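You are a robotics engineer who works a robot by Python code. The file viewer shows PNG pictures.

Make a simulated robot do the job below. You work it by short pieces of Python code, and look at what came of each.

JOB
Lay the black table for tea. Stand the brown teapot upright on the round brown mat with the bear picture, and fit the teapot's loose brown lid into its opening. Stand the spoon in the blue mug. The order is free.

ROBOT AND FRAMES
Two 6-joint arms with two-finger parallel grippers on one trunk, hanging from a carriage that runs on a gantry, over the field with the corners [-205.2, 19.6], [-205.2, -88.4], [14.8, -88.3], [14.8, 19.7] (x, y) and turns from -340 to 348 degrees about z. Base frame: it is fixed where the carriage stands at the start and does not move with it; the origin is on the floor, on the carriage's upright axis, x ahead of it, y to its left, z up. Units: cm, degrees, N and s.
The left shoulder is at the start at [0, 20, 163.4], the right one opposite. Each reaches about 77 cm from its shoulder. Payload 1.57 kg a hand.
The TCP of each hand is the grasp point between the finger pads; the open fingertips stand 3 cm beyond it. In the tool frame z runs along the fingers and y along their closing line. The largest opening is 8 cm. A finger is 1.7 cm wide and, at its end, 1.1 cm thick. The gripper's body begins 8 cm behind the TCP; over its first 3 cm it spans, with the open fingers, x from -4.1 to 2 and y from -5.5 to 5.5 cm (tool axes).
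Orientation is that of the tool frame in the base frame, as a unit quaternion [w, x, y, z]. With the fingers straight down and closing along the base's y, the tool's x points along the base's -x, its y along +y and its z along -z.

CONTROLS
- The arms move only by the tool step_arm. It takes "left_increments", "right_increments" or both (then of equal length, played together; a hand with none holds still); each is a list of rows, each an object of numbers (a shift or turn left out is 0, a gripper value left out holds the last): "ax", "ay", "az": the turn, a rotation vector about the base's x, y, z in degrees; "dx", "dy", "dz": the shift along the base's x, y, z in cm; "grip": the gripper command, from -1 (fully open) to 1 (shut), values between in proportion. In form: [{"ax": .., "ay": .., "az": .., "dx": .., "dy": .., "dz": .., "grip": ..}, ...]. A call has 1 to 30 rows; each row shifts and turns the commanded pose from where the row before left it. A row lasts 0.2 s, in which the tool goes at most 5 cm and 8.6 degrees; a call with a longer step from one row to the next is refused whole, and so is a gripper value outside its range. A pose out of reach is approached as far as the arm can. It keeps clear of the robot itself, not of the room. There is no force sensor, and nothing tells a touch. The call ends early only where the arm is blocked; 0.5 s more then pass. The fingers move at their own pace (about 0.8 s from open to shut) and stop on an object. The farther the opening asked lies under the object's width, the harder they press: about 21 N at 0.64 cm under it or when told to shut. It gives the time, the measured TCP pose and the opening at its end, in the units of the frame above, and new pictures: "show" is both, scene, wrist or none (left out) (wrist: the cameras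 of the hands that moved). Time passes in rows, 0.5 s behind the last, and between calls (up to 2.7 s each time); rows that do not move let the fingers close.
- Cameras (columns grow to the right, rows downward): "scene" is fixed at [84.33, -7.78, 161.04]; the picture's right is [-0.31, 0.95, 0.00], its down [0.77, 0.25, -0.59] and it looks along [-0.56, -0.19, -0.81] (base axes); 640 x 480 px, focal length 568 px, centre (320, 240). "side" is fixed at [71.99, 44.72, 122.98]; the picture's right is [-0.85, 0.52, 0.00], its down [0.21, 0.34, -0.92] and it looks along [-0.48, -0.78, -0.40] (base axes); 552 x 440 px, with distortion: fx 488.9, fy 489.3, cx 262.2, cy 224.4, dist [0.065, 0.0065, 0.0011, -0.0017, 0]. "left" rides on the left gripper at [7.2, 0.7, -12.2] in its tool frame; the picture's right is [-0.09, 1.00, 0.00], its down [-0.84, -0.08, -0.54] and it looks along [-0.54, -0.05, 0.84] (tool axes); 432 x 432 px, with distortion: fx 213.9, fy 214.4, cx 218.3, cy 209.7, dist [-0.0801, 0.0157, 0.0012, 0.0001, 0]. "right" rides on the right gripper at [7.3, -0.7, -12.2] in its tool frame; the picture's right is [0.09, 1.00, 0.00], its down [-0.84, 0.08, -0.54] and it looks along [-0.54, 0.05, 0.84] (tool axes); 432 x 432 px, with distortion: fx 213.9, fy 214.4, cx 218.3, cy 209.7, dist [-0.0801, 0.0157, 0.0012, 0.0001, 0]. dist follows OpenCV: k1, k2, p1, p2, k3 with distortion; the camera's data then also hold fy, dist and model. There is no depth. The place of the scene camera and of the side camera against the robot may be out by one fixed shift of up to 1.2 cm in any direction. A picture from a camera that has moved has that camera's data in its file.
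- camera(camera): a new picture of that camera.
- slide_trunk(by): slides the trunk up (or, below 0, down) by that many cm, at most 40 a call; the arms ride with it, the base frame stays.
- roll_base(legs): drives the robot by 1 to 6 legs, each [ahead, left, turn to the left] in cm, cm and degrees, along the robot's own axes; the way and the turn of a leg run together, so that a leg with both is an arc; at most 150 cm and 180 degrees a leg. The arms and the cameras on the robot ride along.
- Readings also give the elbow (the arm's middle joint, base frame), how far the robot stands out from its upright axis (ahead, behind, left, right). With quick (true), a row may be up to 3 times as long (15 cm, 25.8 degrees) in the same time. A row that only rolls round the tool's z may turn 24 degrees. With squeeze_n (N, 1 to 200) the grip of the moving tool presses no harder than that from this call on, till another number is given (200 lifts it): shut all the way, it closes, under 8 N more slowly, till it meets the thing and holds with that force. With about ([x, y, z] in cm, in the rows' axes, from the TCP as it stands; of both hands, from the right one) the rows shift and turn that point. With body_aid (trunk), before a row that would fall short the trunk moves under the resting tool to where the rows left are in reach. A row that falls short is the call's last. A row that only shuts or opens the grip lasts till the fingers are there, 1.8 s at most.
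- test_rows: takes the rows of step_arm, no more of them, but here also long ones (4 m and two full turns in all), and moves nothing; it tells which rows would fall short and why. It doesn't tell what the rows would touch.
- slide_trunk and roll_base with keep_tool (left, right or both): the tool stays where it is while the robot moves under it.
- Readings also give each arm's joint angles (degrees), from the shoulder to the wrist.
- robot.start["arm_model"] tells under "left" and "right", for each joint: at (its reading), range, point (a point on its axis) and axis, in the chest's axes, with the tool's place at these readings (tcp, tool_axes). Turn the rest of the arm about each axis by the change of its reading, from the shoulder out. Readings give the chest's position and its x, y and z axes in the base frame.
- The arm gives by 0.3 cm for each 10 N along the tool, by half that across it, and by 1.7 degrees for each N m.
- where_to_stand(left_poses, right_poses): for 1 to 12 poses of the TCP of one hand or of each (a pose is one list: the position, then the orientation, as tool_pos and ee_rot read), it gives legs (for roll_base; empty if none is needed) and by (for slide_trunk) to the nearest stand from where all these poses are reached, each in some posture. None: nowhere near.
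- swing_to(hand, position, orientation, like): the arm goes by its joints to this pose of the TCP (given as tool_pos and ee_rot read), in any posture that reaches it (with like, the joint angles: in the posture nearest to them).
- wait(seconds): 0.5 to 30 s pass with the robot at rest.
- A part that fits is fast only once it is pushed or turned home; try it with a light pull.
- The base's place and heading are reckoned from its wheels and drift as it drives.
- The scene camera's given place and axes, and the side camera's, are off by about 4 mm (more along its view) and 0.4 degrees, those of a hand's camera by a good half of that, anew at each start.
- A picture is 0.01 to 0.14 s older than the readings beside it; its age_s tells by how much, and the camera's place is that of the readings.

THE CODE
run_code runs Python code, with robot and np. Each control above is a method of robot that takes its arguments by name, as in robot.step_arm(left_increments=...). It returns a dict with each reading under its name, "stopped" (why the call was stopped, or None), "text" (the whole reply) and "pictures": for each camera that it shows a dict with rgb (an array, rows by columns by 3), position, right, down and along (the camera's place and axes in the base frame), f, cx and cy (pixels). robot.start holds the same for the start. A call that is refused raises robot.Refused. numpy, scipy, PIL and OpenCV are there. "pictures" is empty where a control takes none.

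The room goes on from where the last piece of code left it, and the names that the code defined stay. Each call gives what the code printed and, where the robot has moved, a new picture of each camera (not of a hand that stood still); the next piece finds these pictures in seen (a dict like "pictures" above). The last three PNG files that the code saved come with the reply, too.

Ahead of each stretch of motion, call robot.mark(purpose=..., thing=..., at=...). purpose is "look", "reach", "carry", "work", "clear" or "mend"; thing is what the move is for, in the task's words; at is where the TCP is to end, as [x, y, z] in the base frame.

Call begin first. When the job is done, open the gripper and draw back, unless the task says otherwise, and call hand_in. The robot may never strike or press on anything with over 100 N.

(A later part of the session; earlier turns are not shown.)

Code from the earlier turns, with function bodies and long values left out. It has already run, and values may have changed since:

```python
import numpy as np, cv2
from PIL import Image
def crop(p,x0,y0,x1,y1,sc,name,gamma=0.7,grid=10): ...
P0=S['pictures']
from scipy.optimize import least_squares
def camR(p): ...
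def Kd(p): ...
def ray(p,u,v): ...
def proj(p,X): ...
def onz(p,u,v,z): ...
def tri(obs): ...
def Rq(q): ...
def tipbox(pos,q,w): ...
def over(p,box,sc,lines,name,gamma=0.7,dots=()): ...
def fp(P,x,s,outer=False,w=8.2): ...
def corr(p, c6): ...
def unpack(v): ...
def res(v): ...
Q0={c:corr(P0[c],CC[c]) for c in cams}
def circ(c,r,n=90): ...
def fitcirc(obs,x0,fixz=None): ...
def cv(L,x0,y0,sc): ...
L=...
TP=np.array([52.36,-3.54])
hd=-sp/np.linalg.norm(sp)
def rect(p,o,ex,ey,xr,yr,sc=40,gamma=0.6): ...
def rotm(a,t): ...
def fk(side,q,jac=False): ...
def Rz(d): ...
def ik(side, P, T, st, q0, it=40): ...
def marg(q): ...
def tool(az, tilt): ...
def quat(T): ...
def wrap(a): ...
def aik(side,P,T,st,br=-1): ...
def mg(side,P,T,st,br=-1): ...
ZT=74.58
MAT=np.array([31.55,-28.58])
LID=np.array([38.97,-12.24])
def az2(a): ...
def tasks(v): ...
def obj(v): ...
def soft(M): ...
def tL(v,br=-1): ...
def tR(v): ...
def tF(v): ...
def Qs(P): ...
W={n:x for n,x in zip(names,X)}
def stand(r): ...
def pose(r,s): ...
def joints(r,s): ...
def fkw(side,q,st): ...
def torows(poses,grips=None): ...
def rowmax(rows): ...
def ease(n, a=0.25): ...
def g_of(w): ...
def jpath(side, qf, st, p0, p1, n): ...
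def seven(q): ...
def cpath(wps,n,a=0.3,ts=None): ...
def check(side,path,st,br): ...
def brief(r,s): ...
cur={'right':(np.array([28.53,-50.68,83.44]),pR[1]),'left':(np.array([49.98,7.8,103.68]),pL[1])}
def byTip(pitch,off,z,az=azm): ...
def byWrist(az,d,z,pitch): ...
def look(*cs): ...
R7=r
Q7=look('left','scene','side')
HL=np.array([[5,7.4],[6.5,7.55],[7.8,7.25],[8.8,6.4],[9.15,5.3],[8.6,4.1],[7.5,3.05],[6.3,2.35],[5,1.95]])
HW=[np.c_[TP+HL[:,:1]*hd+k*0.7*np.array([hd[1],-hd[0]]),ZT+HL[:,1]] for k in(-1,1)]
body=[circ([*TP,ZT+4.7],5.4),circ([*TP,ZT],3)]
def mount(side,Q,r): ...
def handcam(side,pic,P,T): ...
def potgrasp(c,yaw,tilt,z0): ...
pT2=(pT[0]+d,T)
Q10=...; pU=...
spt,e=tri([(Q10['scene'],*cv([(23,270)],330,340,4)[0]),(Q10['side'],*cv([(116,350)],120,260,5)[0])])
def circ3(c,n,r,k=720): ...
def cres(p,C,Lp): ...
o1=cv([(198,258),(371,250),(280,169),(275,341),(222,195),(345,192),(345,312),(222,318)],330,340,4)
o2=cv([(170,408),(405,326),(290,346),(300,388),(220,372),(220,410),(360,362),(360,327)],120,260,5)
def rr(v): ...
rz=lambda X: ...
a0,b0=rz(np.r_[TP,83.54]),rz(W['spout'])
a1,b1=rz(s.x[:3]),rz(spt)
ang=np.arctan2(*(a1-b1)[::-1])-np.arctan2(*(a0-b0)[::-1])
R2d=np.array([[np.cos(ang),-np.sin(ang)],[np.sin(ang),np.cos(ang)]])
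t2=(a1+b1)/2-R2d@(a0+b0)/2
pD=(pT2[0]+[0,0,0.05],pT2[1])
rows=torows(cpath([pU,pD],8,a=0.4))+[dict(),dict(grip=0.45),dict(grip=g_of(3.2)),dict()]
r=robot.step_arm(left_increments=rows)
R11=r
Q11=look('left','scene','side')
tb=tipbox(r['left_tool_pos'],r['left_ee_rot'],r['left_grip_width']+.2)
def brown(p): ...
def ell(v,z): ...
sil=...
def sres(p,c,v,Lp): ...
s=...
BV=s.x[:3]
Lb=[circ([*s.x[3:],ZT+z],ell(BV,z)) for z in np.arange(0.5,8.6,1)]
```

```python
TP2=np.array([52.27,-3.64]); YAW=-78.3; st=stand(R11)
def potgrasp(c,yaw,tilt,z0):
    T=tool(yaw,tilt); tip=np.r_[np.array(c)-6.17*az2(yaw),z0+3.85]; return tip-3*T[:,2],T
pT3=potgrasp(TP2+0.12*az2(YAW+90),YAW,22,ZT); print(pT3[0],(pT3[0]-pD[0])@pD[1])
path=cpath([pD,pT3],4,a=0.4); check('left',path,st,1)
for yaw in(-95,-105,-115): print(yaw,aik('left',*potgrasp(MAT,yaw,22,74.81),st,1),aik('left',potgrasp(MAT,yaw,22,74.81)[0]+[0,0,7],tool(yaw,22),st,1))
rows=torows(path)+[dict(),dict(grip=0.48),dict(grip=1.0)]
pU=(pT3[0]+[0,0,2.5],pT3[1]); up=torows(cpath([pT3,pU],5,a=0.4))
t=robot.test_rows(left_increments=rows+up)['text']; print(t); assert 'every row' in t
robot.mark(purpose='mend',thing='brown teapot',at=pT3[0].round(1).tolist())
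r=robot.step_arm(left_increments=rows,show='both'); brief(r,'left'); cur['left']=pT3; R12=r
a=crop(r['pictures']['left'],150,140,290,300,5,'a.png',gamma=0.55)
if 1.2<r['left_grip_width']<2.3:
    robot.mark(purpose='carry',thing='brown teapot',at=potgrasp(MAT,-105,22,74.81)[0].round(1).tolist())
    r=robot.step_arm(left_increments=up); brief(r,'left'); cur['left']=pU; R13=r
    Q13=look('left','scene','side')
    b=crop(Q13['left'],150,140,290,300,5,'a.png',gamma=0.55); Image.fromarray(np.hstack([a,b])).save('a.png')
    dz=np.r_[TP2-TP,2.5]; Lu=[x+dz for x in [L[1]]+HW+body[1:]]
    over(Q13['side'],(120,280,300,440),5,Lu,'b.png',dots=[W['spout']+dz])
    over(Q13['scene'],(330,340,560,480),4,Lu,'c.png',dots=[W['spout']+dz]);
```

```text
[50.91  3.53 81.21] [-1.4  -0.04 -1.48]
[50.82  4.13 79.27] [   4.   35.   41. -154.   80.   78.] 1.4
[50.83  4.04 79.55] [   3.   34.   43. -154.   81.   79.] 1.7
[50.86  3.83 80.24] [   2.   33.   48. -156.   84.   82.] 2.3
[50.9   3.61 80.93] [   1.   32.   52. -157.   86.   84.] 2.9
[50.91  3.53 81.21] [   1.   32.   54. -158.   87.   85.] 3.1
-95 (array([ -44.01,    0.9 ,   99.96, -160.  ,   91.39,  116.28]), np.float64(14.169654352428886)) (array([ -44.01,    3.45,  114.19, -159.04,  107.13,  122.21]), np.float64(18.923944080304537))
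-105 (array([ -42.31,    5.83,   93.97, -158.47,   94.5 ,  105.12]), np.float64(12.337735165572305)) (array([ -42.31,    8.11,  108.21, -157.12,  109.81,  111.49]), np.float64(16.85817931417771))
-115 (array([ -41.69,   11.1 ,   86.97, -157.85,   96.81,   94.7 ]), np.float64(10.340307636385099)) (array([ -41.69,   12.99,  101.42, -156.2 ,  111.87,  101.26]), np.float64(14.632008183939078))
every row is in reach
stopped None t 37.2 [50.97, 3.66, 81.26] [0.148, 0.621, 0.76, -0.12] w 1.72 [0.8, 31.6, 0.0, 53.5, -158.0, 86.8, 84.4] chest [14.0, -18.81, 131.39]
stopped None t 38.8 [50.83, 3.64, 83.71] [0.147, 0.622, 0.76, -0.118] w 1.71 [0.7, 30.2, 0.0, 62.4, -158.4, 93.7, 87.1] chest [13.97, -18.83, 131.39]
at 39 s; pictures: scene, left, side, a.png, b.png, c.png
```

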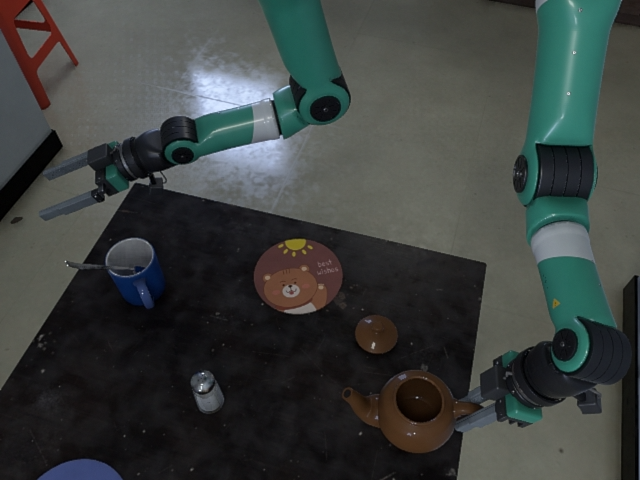

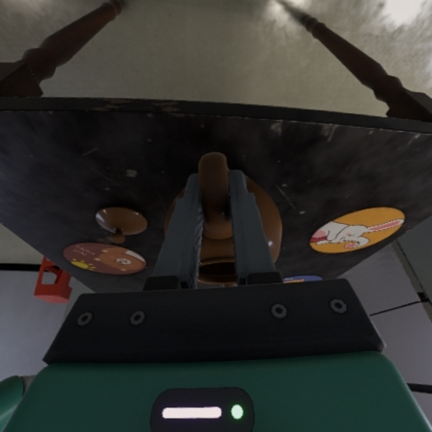

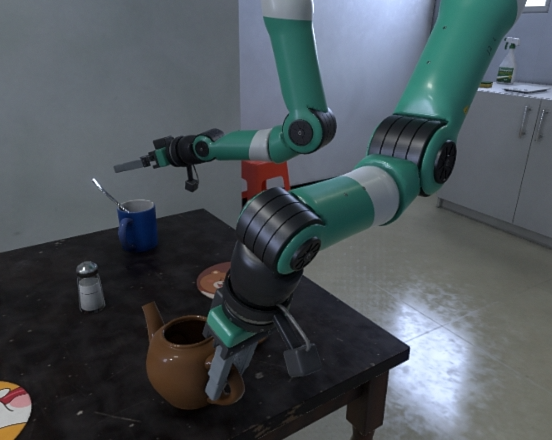

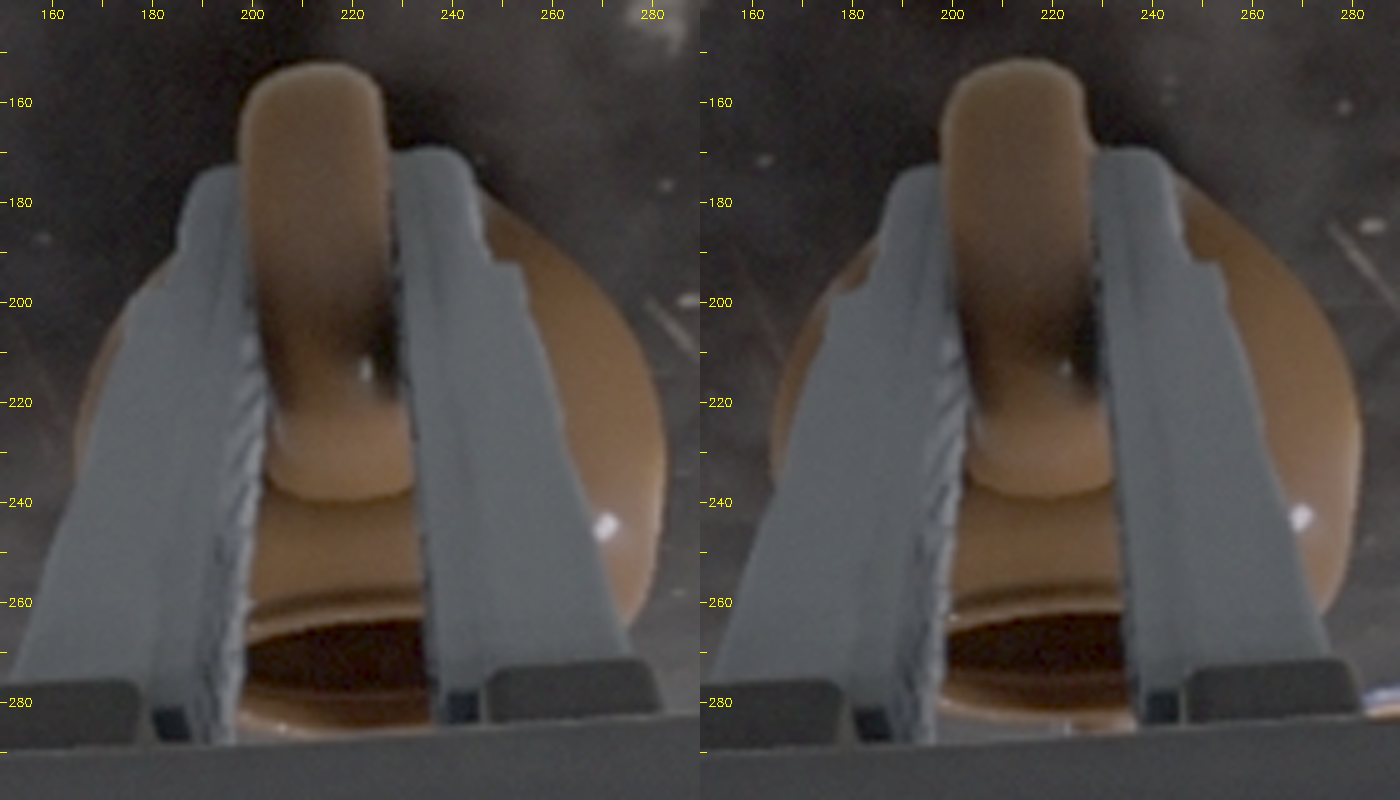

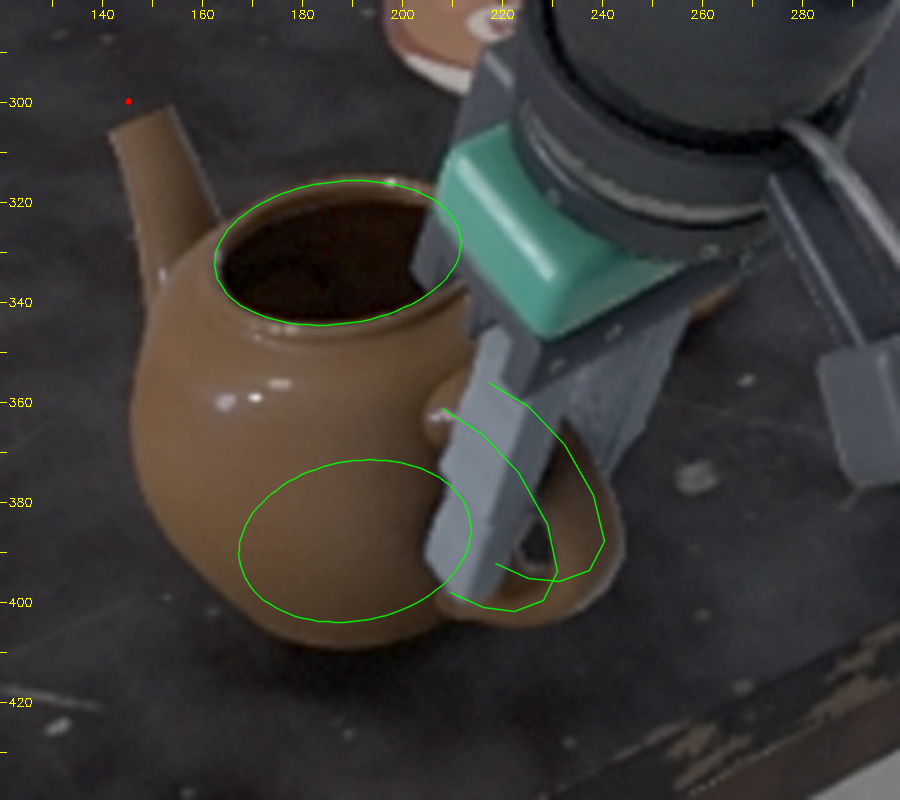

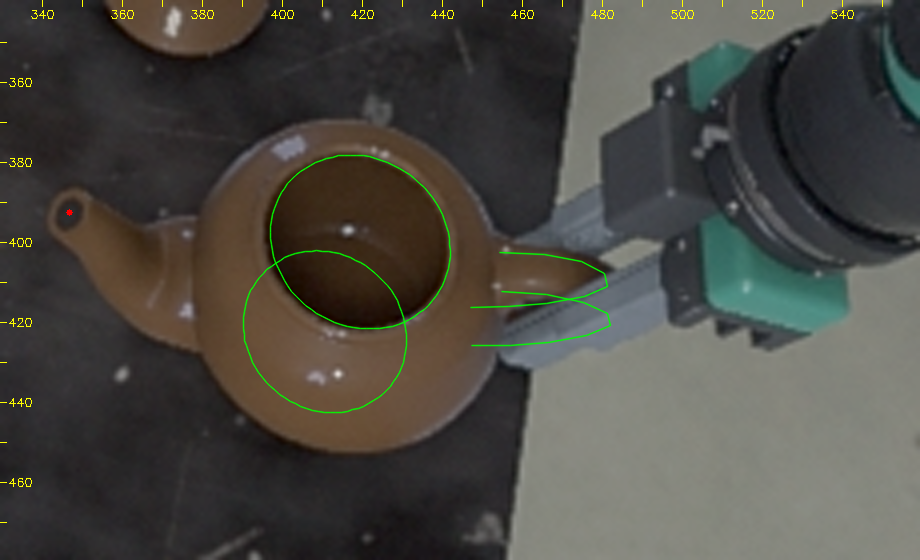

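```python
st=stand(R13); YP=-100
# pot base centre in the tool frame (with about 1.5 degrees of sag)
Tg=pT3[1]; base_t=Tg.T@(np.r_[TP2+0.17*hd,ZT-0.2]-pT3[0])
def byPot(c,z,yaw,tilt=23.5):
    T=tool(yaw,tilt); return np.r_[c,z]-T@base_t,T
wp=[pU]+[byPot(TP2+(MAT-TP2)*u,ZT+h,YAW+(YP-YAW)*u) for u,h in((.22,6.0),(.5,6.8),(.78,5.2),(1,1.7))]
path=cpath(wp,20,a=0.3)
_,_,_,pp=fk('right',joints(R13,'right'),True); pp=np.array(pp)@Rz(st[2]).T+[st[0],st[1],st[3]]
seg=np.vstack([np.linspace(pp[2],pp[4],30),np.linspace(pp[4],pose(R13,'right')[0],30)])
sp_t=Tg.T@(W['spout']+np.r_[TP2-TP,0]-pT3[0])
for P,T in path:
    q,e=aik('left',P,T,st,1); b=P+T@base_t; s_=P+T@sp_t
    print(b,q.round(0),'lid dist',np.linalg.norm(b[:2]-LID).round(1),'spout-right arm',np.linalg.norm(seg-s_,axis=1).min().round(1))
rows=torows(path); print(rowmax(rows))
t=robot.test_rows(left_increments=rows)['text']; print(t); assert 'every row' in t
robot.mark(purpose='carry',thing='brown teapot',at=byPot(MAT,74.81,YP)[0].round(1).tolist())
r=robot.step_arm(left_increments=rows); brief(r,'left'); cur['left']=wp[-1]; R14=r; print(wp[-1][0])
Q14=look('left','scene','side')
def potlines(c,z): return [circ([*c,z+8.96],3.02),circ([*c,z],3.2),circ([*c,z+4.6],5.55)]
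spP=np.r_[MAT+9.83*az2(YP),ZT+1.7+8.82]
crop(Q14['left'],150,140,290,300,5,'a.png',gamma=0.55)
over(Q14['side'],(170,180,320,320),6,[L[0]]+potlines(MAT,ZT+1.7),'b.png',dots=[spP])
over(Q14['scene'],(210,190,390,330),6,[L[0]]+potlines(MAT,ZT+1.7),'c.png',dots=[spP]);
```

```text
[52.23 -3.47 76.88] [   1.   31.   62. -158.   93.   87.] lid dist 15.9 spout-right arm 45.3
[52.01 -3.76 77.15] [   1.   30.   63. -158.   94.   88.] lid dist 15.6 spout-right arm 44.9
[51.58 -4.31 77.64] [   0.   29.   66. -158.   96.   88.] lid dist 14.9 spout-right arm 44.0
[50.94 -5.12 78.35] [  -1.   27.   70. -157.   99.   89.] lid dist 13.9 spout-right arm 42.8
[50.07 -6.22 79.19] [  -2.   26.   75. -157.  101.   91.] lid dist 12.6 spout-right arm 41.1
[48.96 -7.6  80.03] [  -3.   23.   80. -156.  104.   92.] lid dist 11.0 spout-right arm 39.1
[47.61 -9.25 80.6 ] [  -5.   21.   86. -155.  106.   94.] lid dist 9.1 spout-right arm 36.8
[ 46.2  -10.95  80.92] [  -7.   19.   90. -155.  108.   96.] lid dist 7.3 spout-right arm 34.4
[ 44.74 -12.71  81.16] [ -10.   17.   94. -155.  109.   97.] lid dist 5.8 spout-right arm 32.0
[ 43.26 -14.48  81.33] [ -13.   15.   97. -155.  110.   99.] lid dist 4.8 spout-right arm 29.6
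[ 41.81 -16.23  81.38] [ -16.   13.  100. -155.  110.  101.] lid dist 4.9 spout-right arm 27.3
[ 40.36 -17.97  81.22] [ -19.   11.  102. -155.  110.  102.] lid dist 5.9 spout-right arm 25.1
[ 38.92 -19.71  80.86] [ -22.    9.  104. -155.  109.  104.] lid dist 7.5 spout-right arm 23.0
[ 37.5  -21.42  80.35] [ -26.    8.  105. -155.  108.  105.] lid dist 9.3 spout-right arm 21.0
[ 36.13 -23.07  79.79] [ -29.    6.  105. -156.  106.  107.] lid dist 11.2 spout-right arm 19.2
[ 34.8  -24.67  79.08] [ -33.    5.  105. -156.  104.  108.] lid dist 13.1 spout-right arm 17.7
[ 33.7  -25.99  78.28] [ -36.    4.  104. -157.  101.  109.] lid dist 14.7 spout-right arm 16.7
[ 32.84 -27.03  77.54] [ -38.    4.  102. -157.   99.  110.] lid dist 16.0 spout-right arm 16.1
[ 32.2  -27.8   76.94] [ -40.    4.  101. -157.   98.  110.] lid dist 17.0 spout-right arm 15.8
[ 31.77 -28.31  76.51] [ -41.    3.  100. -157.   96.  111.] lid dist 17.6 spout-right arm 15.6
[ 31.55 -28.58  76.28] [ -42.    3.  100. -157.   96.  111.] lid dist 17.9 spout-right arm 15.6
(np.float64(2.189268647059119), np.float64(1.5458004923093813))
every row is in reach
stopped None t 43.1 [32.88, -21.31, 83.02] [0.13, 0.749, 0.631, -0.155] w 1.71 [-41.8, 3.2, 0.0, 100.4, -157.6, 95.8, 111.0] chest [13.98, -18.81, 131.39]
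[ 32.94 -21.41  82.92]
at 43 s; pictures: scene, left, side, a.png, b.png, c.png
```

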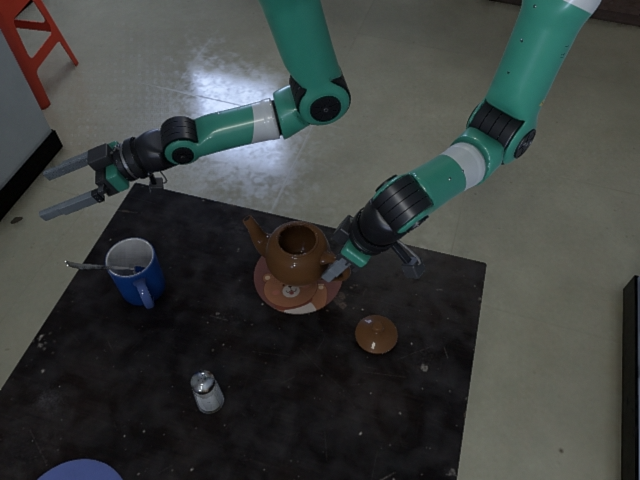

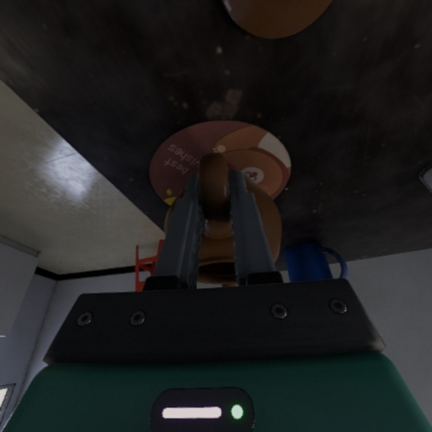

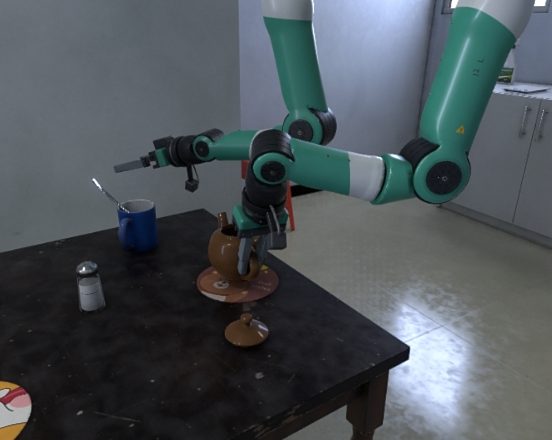

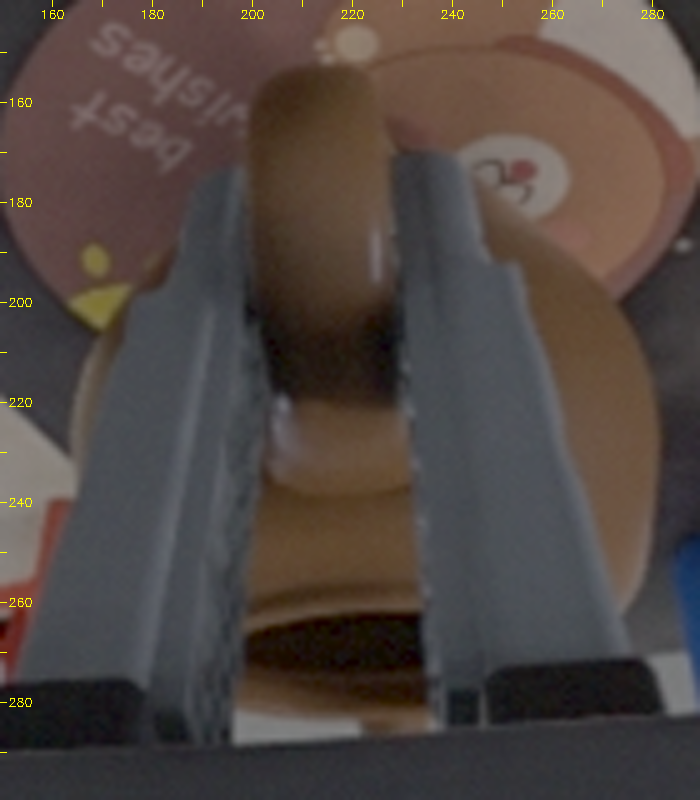

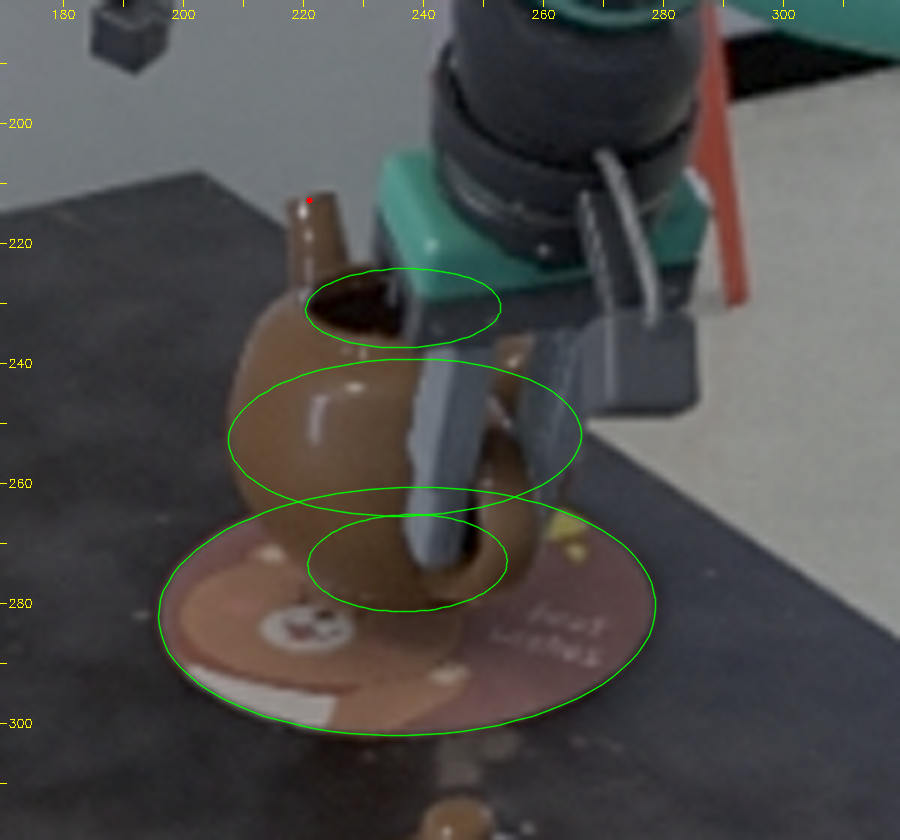

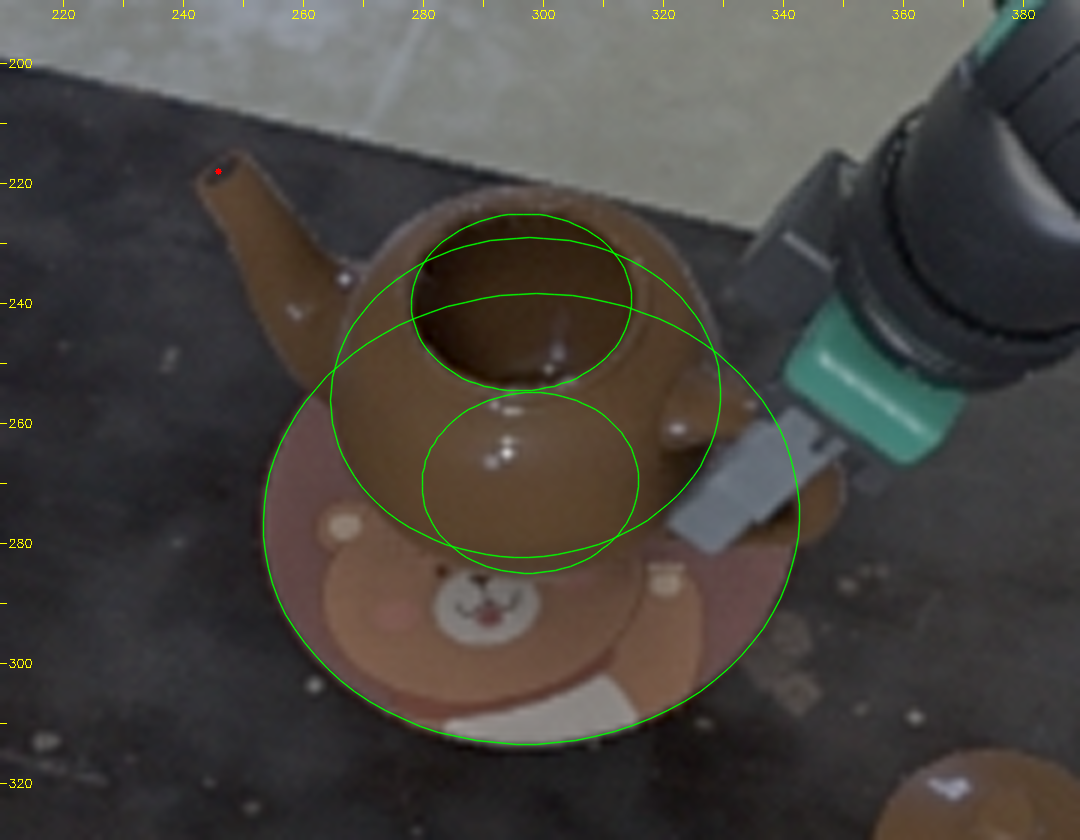

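```python
pPut=(cur['left'][0]+[0,0,-1.68],cur['left'][1])
rows=torows(cpath([cur['left'],pPut],5,a=0.4))+[dict()]
r=robot.step_arm(left_increments=rows,show='both'); brief(r,'left'); cur['left']=pPut; R15=r
Q15=Qs(r['pictures'])
a=over(Q15['scene'],(230,200,370,320),5,[L[0]]+potlines(MAT,74.81),'a.png'); c=crop(Q15['left'],150,140,290,300,5,'b.png',gamma=0.55)
robot.mark(purpose='clear',thing='brown teapot',at=pPut[0].round(1).tolist())
r=robot.step_arm(left_increments=[dict(grip=0.45),dict(grip=0.2),dict(grip=g_of(4.4))]); brief(r,'left'); R16=r
Q16=look('left','scene','side')
b=over(Q16['scene'],(230,200,370,320),5,[L[0]]+potlines(MAT,74.81),'a.png'); Image.fromarray(np.hstack([a,b])).save('a.png')
d=crop(Q16['left'],150,140,290,300,5,'b.png',gamma=0.55); Image.fromarray(np.hstack([c,d])).save('b.png')
# lid seen from a low angle earlier
q7=handcam('left',Q7['left'],*pose(R7,'left')); q13=handcam('left',Q13['left'],*pose(R13,'left'))
ims=[]
for p in (Q0['side'],q7,q13,Q14['side']):
    v=LID-p['position'][:2]; v/=np.linalg.norm(v); ims.append(rect(p,[*LID,ZT],[v[1],-v[0],0],[0,0,1],(-4.5,4.5),(-2.5,5.5),65,gamma=0.5))
Image.fromarray(np.vstack([np.hstack(ims[:2]),np.hstack(ims[2:])])).save('c.png')
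```

```text
stopped None t 44.4 [32.9, -21.32, 81.37] [0.133, 0.749, 0.63, -0.159] w 1.71 [-41.4, 3.0, 0.0, 96.5, -157.1, 92.1, 109.1] chest [13.99, -18.8, 131.39]
stopped None t 46.0 [32.92, -21.37, 81.28] [0.13, 0.75, 0.63, -0.153] w 4.39 [-42.2, 3.1, 0.0, 96.5, -157.9, 92.0, 109.7] chest [14.0, -18.81, 131.39]
at 46 s; pictures: scene, left, side, a.png, b.png, c.png
```

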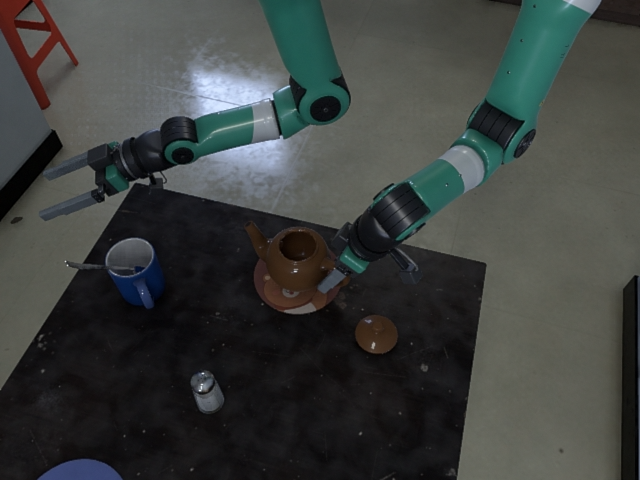

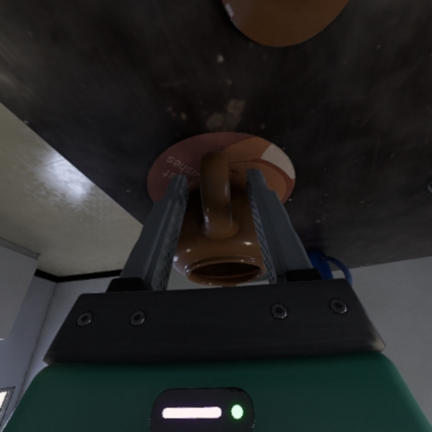

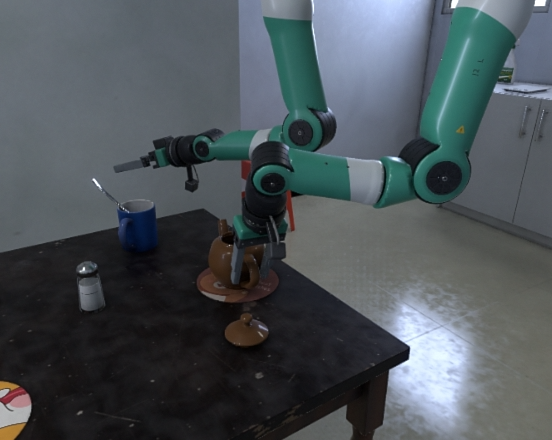

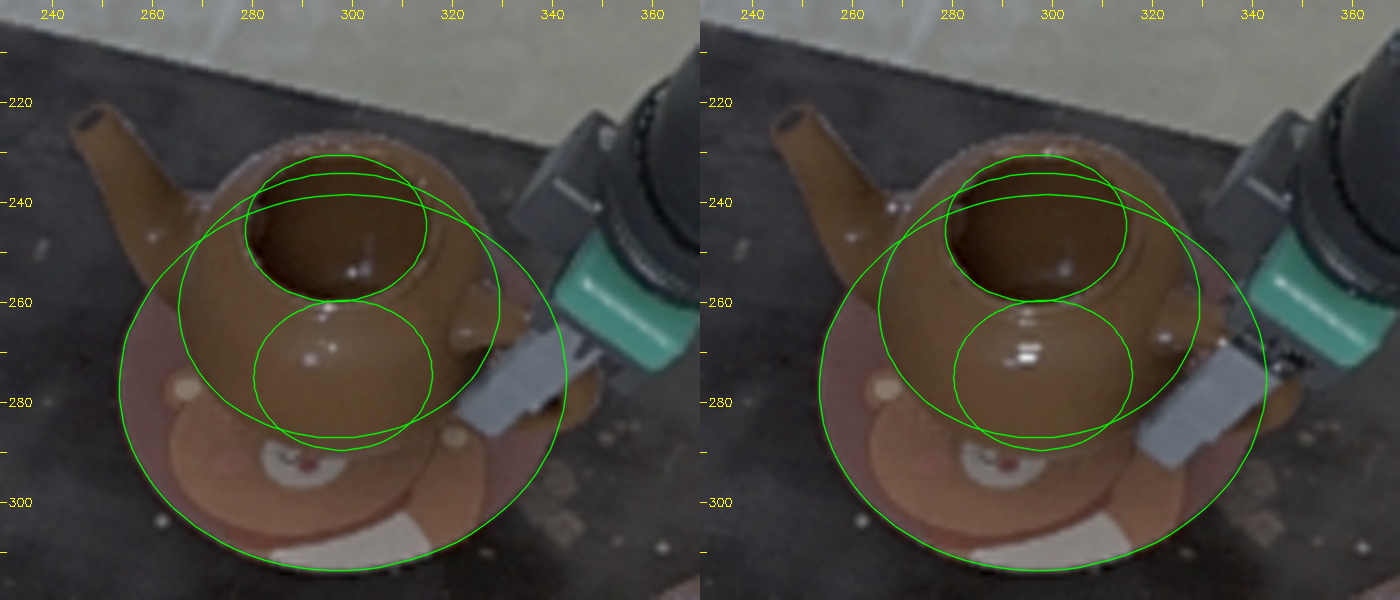

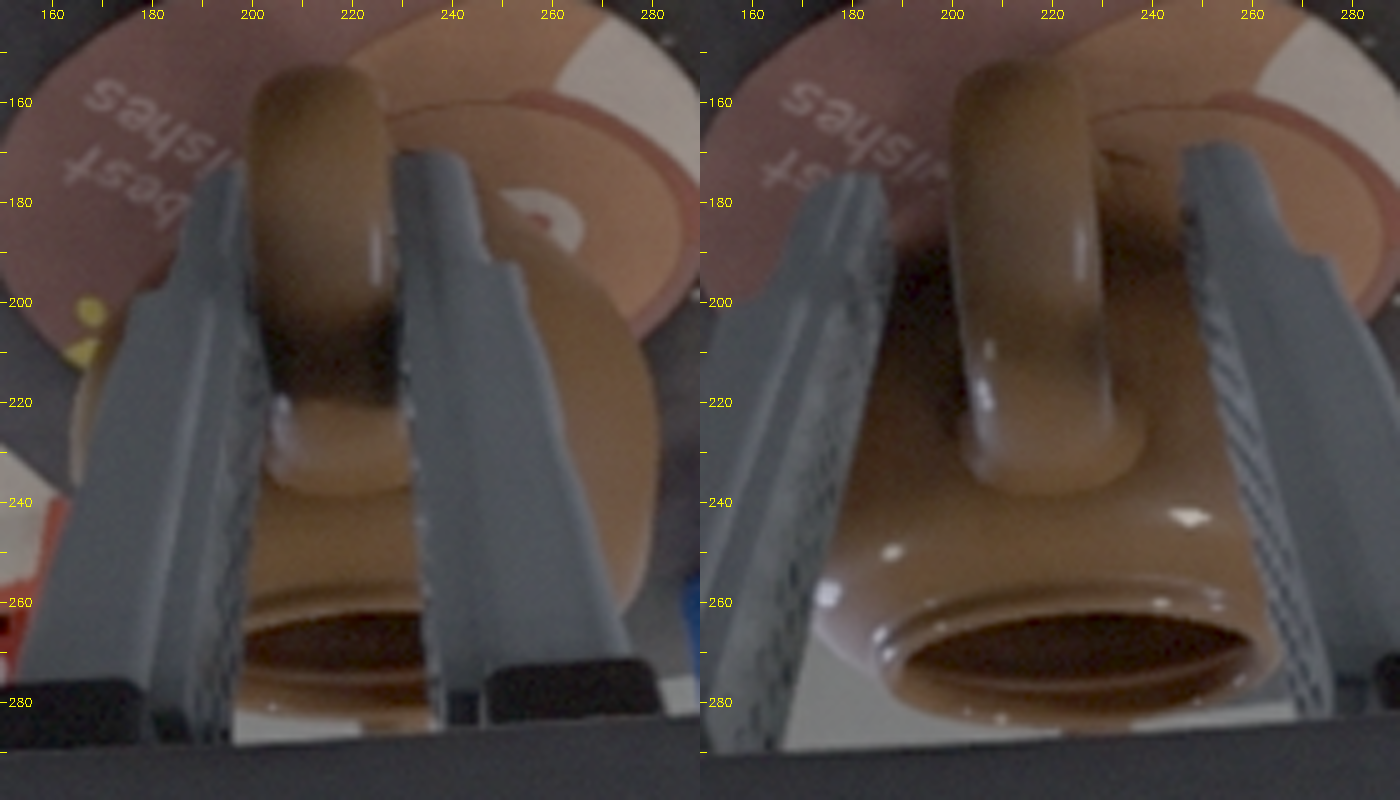

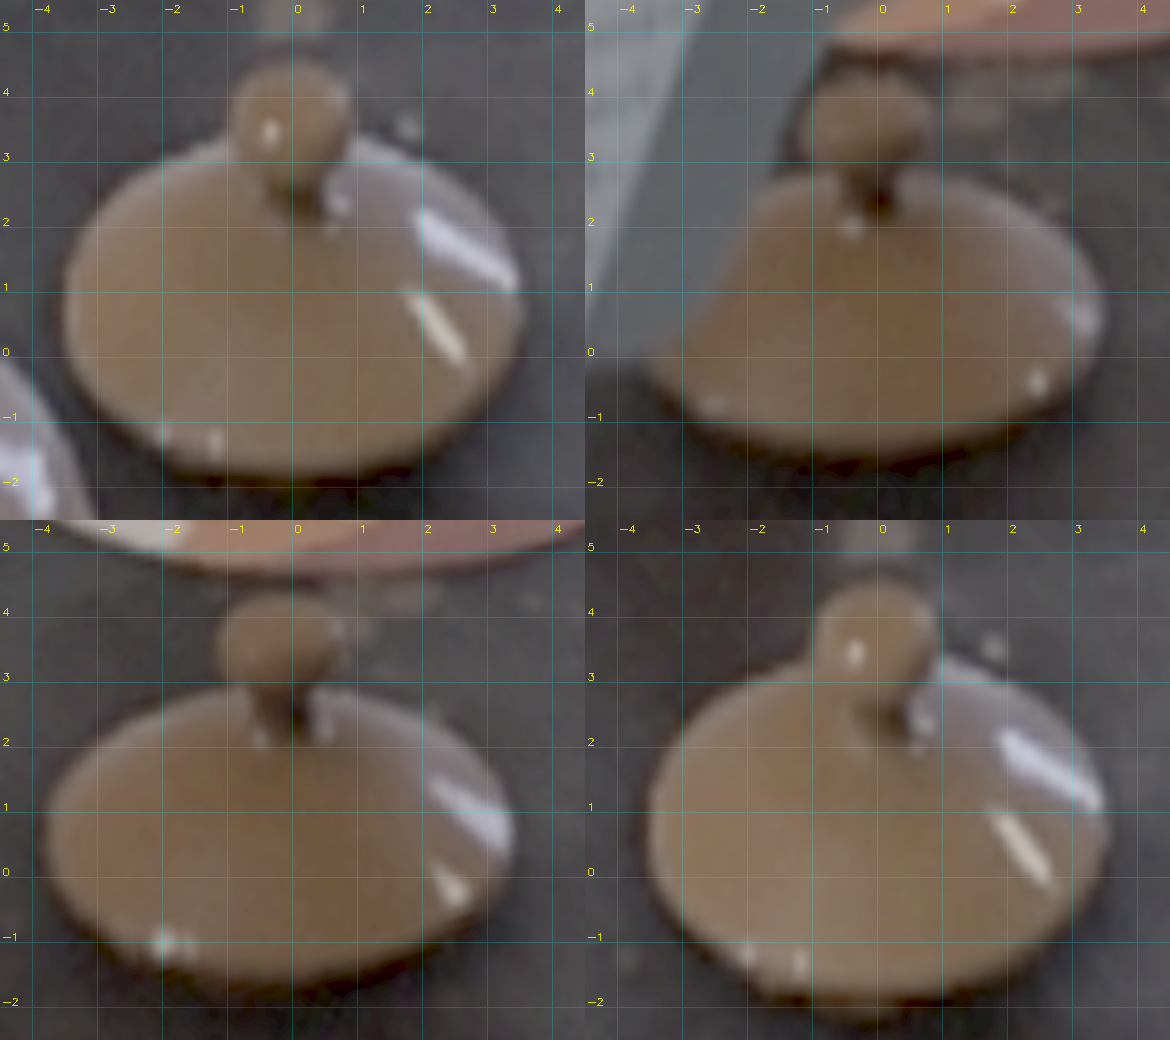

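```python
st=stand(R16); KN=np.array([39.1,-12.2,78.15]); TL=tool(-84,26)
def byTipL(tip,T): return np.array(tip)-3*T[:,2],T
tip0=pPut[0]+3*pPut[1][:,2]; out=np.r_[-az2(YP),0]
pLG=byTipL(KN+0.75*TL[:,2],TL); pLP=(pLG[0]-3.2*TL[:,2]+[0,0,0.4],TL)
wp=[pPut,byTipL(tip0+2.4*out+[0,0,2.2],tool(YP,24)),byTipL(tip0+4.9*out+[0.25,0,3.6],tool(YP+1,25)),pLP]
path=cpath(wp,11,a=0.3)
hl=np.c_[MAT+HL[:,:1]*out[:2],74.81+HL[:,1]]; hl=np.vstack([np.linspace(a_,b_,6) for a_,b_ in zip(hl,hl[1:])])
for P,T in path:
    h=(hl-P)@T; cl=[]
    for sg in(-1,1):
        d=np.maximum(np.abs(h-[0,sg*2.9,-2.5])-[.85,.7,5.5],0); cl.append(np.linalg.norm(d,axis=1).min().round(1))
    print(P+3*T[:,2],aik('left',P,T,st,1)[0].round(0),'finger to handle axis',cl)
rows=torows(path); t=robot.test_rows(left_increments=rows)['text']; print(t); assert 'every row' in t
```

```text
[ 32.73 -22.59  78.49] [ -42.    3.   96. -158.   92.  109.] finger to handle axis [np.float64(2.1), np.float64(2.3)]
[ 32.77 -22.29  78.84] [ -41.    3.   97. -157.   93.  109.] finger to handle axis [np.float64(2.1), np.float64(2.3)]
[ 32.88 -21.59  79.56] [ -40.    3.   99. -157.   95.  108.] finger to handle axis [np.float64(2.1), np.float64(2.3)]
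[ 33.1  -20.44  80.53] [ -37.    2.  102. -156.   98.  107.] finger to handle axis [np.float64(2.1), np.float64(2.3)]
[ 33.44 -18.97  81.62] [ -34.    2.  105. -155.  101.  105.] finger to handle axis [np.float64(2.1), np.float64(2.5)]
[ 33.95 -17.47  82.09] [ -30.    2.  106. -154.  103.  103.] finger to handle axis [np.float64(2.8), np.float64(3.5)]
[ 34.66 -16.05  82.08] [ -27.    2.  106. -154.  104.  102.] finger to handle axis [np.float64(3.7), np.float64(4.8)]
[ 35.58 -14.65  81.98] [ -23.    2.  105. -154.  104.  101.] finger to handle axis [np.float64(4.8), np.float64(6.4)]
[ 36.69 -13.3   81.72] [ -20.    3.  104. -154.  103.  101.] finger to handle axis [np.float64(5.9), np.float64(8.2)]
[ 37.81 -12.17  81.32] [ -18.    3.  102. -154.  101.  101.] finger to handle axis [np.float64(6.8), np.float64(9.8)]
[ 38.61 -11.45  80.95] [ -16.    4.  101. -154.  100.  102.] finger to handle axis [np.float64(7.4), np.float64(10.9)]
[ 38.99 -11.13  80.75] [ -16.    4.  100. -154.   99.  102.] finger to handle axis [np.float64(7.7), np.float64(11.4)]
every row is in reach
at 46 s; pictures: scene, side
```

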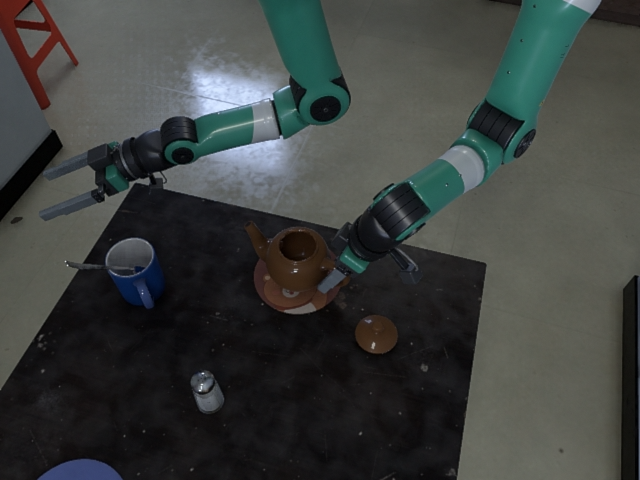

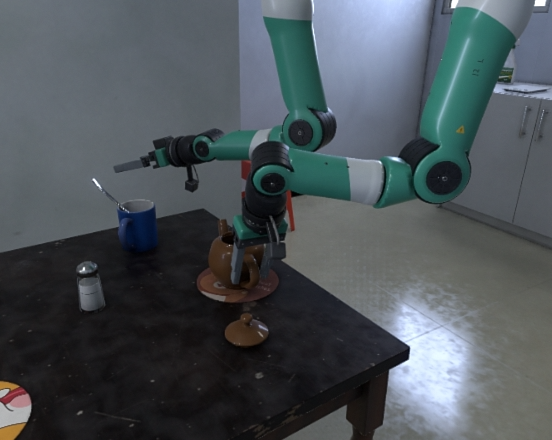

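```python
robot.mark(purpose='reach',thing='teapot lid',at=pLG[0].round(1).tolist())
r=robot.step_arm(left_increments=rows); brief(r,'left'); cur['left']=pLP; R17=r; print(pLP[0])
Q17=look('left','scene','side'); Q17['left']=handcam('left',Q17['left'],*pose(r,'left'))
def lidlines(k): return [circ(k,0.95),circ(k+[0,0,-2.72],3.57)]
tb=tipbox(r['left_tool_pos'],r['left_ee_rot'],r['left_grip_width']+.2)
over(Q17['left'],(120,90,310,270),6,lidlines(KN)+potlines(MAT,74.81)[:1]+tb,'a.png',gamma=0.5,dots=[KN])
over(Q17['side'],(185,205,305,355),7,lidlines(KN)+potlines(MAT,74.81)[:1]+tb,'b.png')
over(Q17['scene'],(240,210,420,360),7,lidlines(KN)+potlines(MAT,74.81)[:1]+tb,'c.png');
```

```text
stopped None t 48.6 [38.85, -9.77, 83.41] [0.167, 0.653, 0.723, -0.154] w 4.39 [-15.7, 3.9, 0.0, 99.5, -153.5, 99.3, 101.9] chest [14.0, -18.81, 131.39]
[38.85 -9.82 83.45]
at 49 s; pictures: scene, left, side, a.png, b.png, c.png
```

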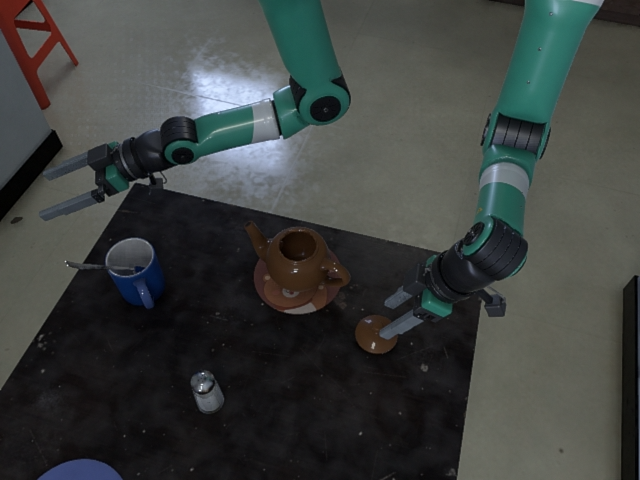

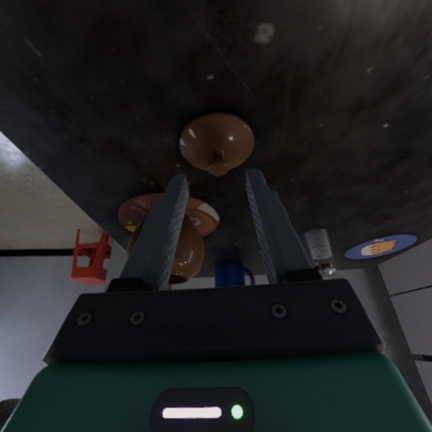

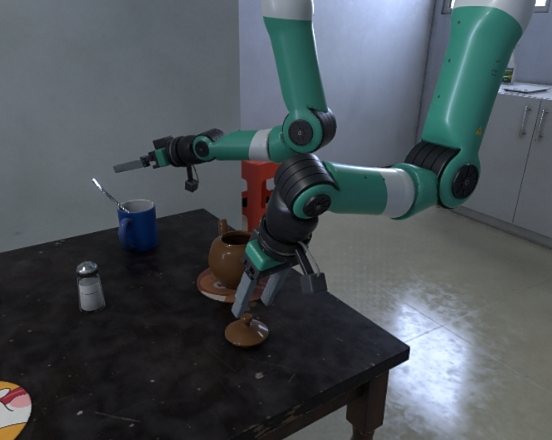

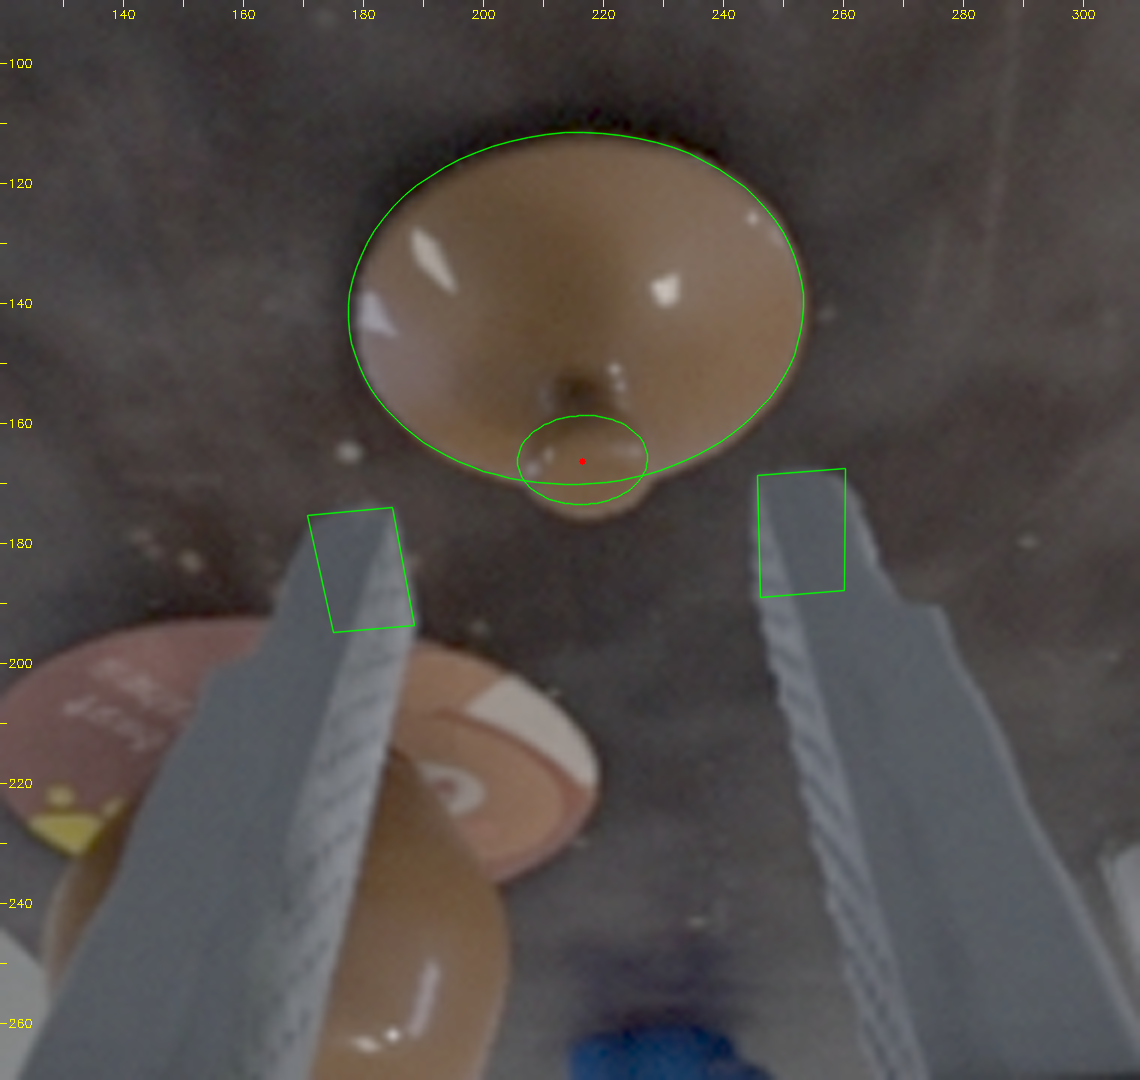

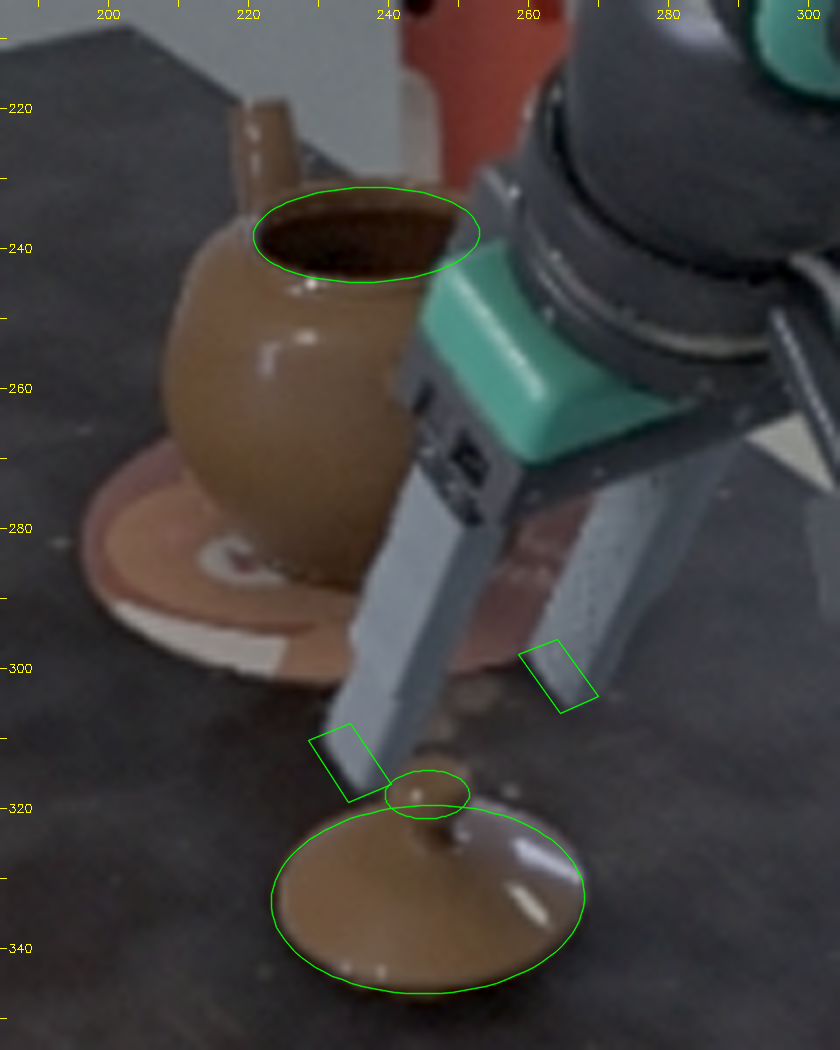

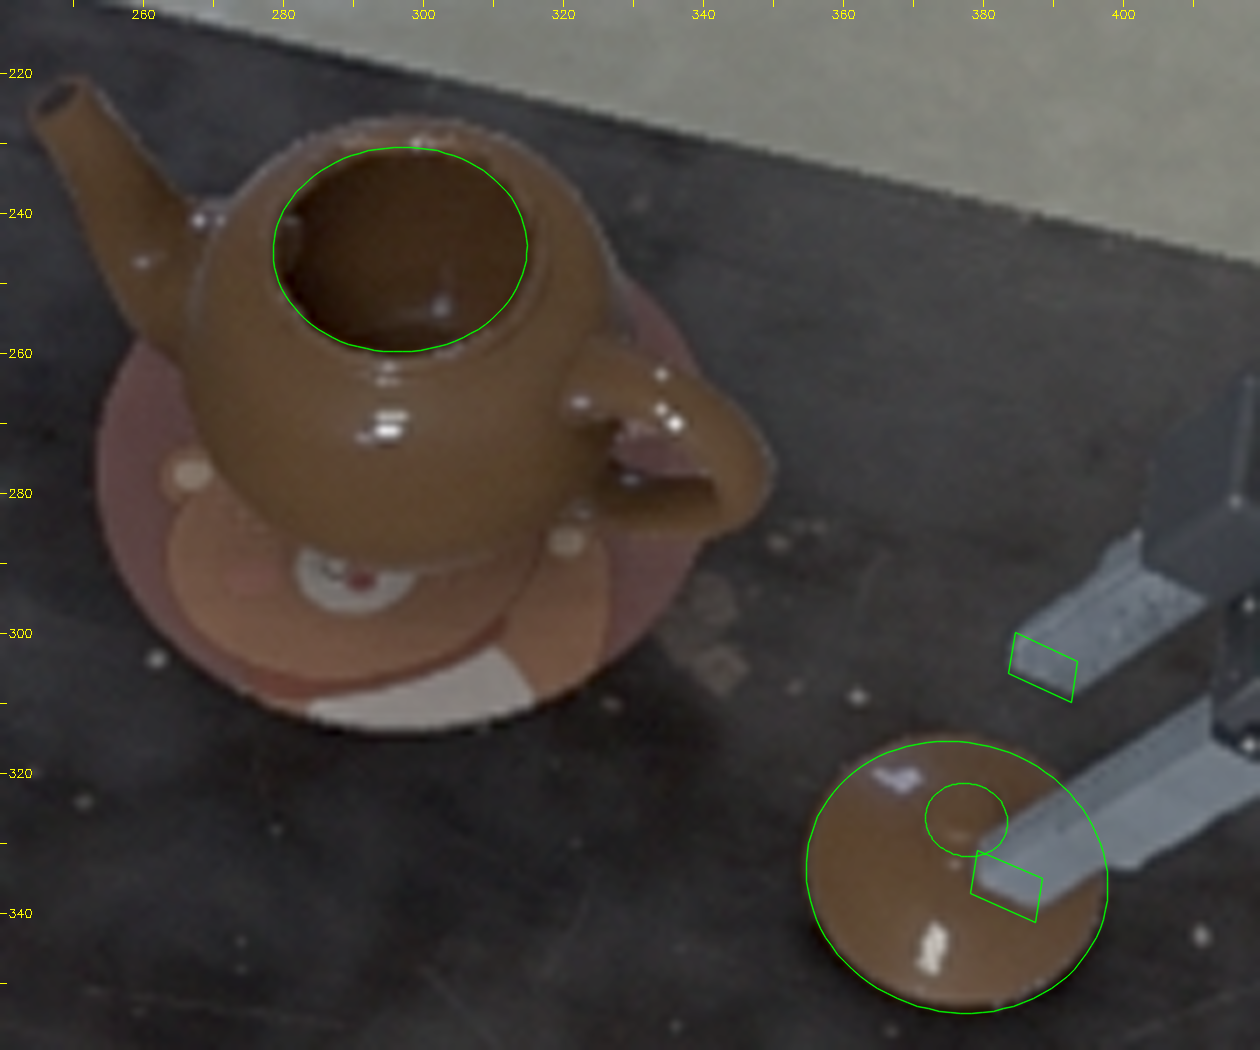

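```python
st=stand(R17); pLG=(pLG[0]+[0.07,0,-0.08],TL)
path=cpath([pLP,pLG],6,a=0.4)
rows=torows(path,[None,0,0.1,0.2,None,None])+[dict(),dict(grip=0.45),dict(grip=1.0)]
r=robot.step_arm(left_increments=rows); brief(r,'left'); cur['left']=pLG; R18=r; print(pLG[0])
Q18=look('left','scene','side'); Q18['left']=handcam('left',Q18['left'],*pose(r,'left'))
tb=tipbox(r['left_tool_pos'],r['left_ee_rot'],r['left_grip_width']+.2)
over(Q18['left'],(150,110,290,230),7,lidlines(KN)+tb,'a.png',gamma=0.5,dots=[KN])
over(Q18['side'],(205,285,295,355),10,lidlines(KN)[1:],'b.png')
over(Q18['scene'],(340,290,430,360),10,lidlines(KN)[1:],'c.png');
```

```text
stopped None t 51.2 [39.09, -11.23, 80.07] [0.169, 0.651, 0.725, -0.15] w 1.9 [-18.6, 4.1, 0.0, 91.2, -154.4, 90.4, 101.1] chest [13.99, -18.81, 131.39]
[ 39.07 -11.22  80.09]
at 51 s; pictures: scene, left, side, a.png, b.png, c.png
```

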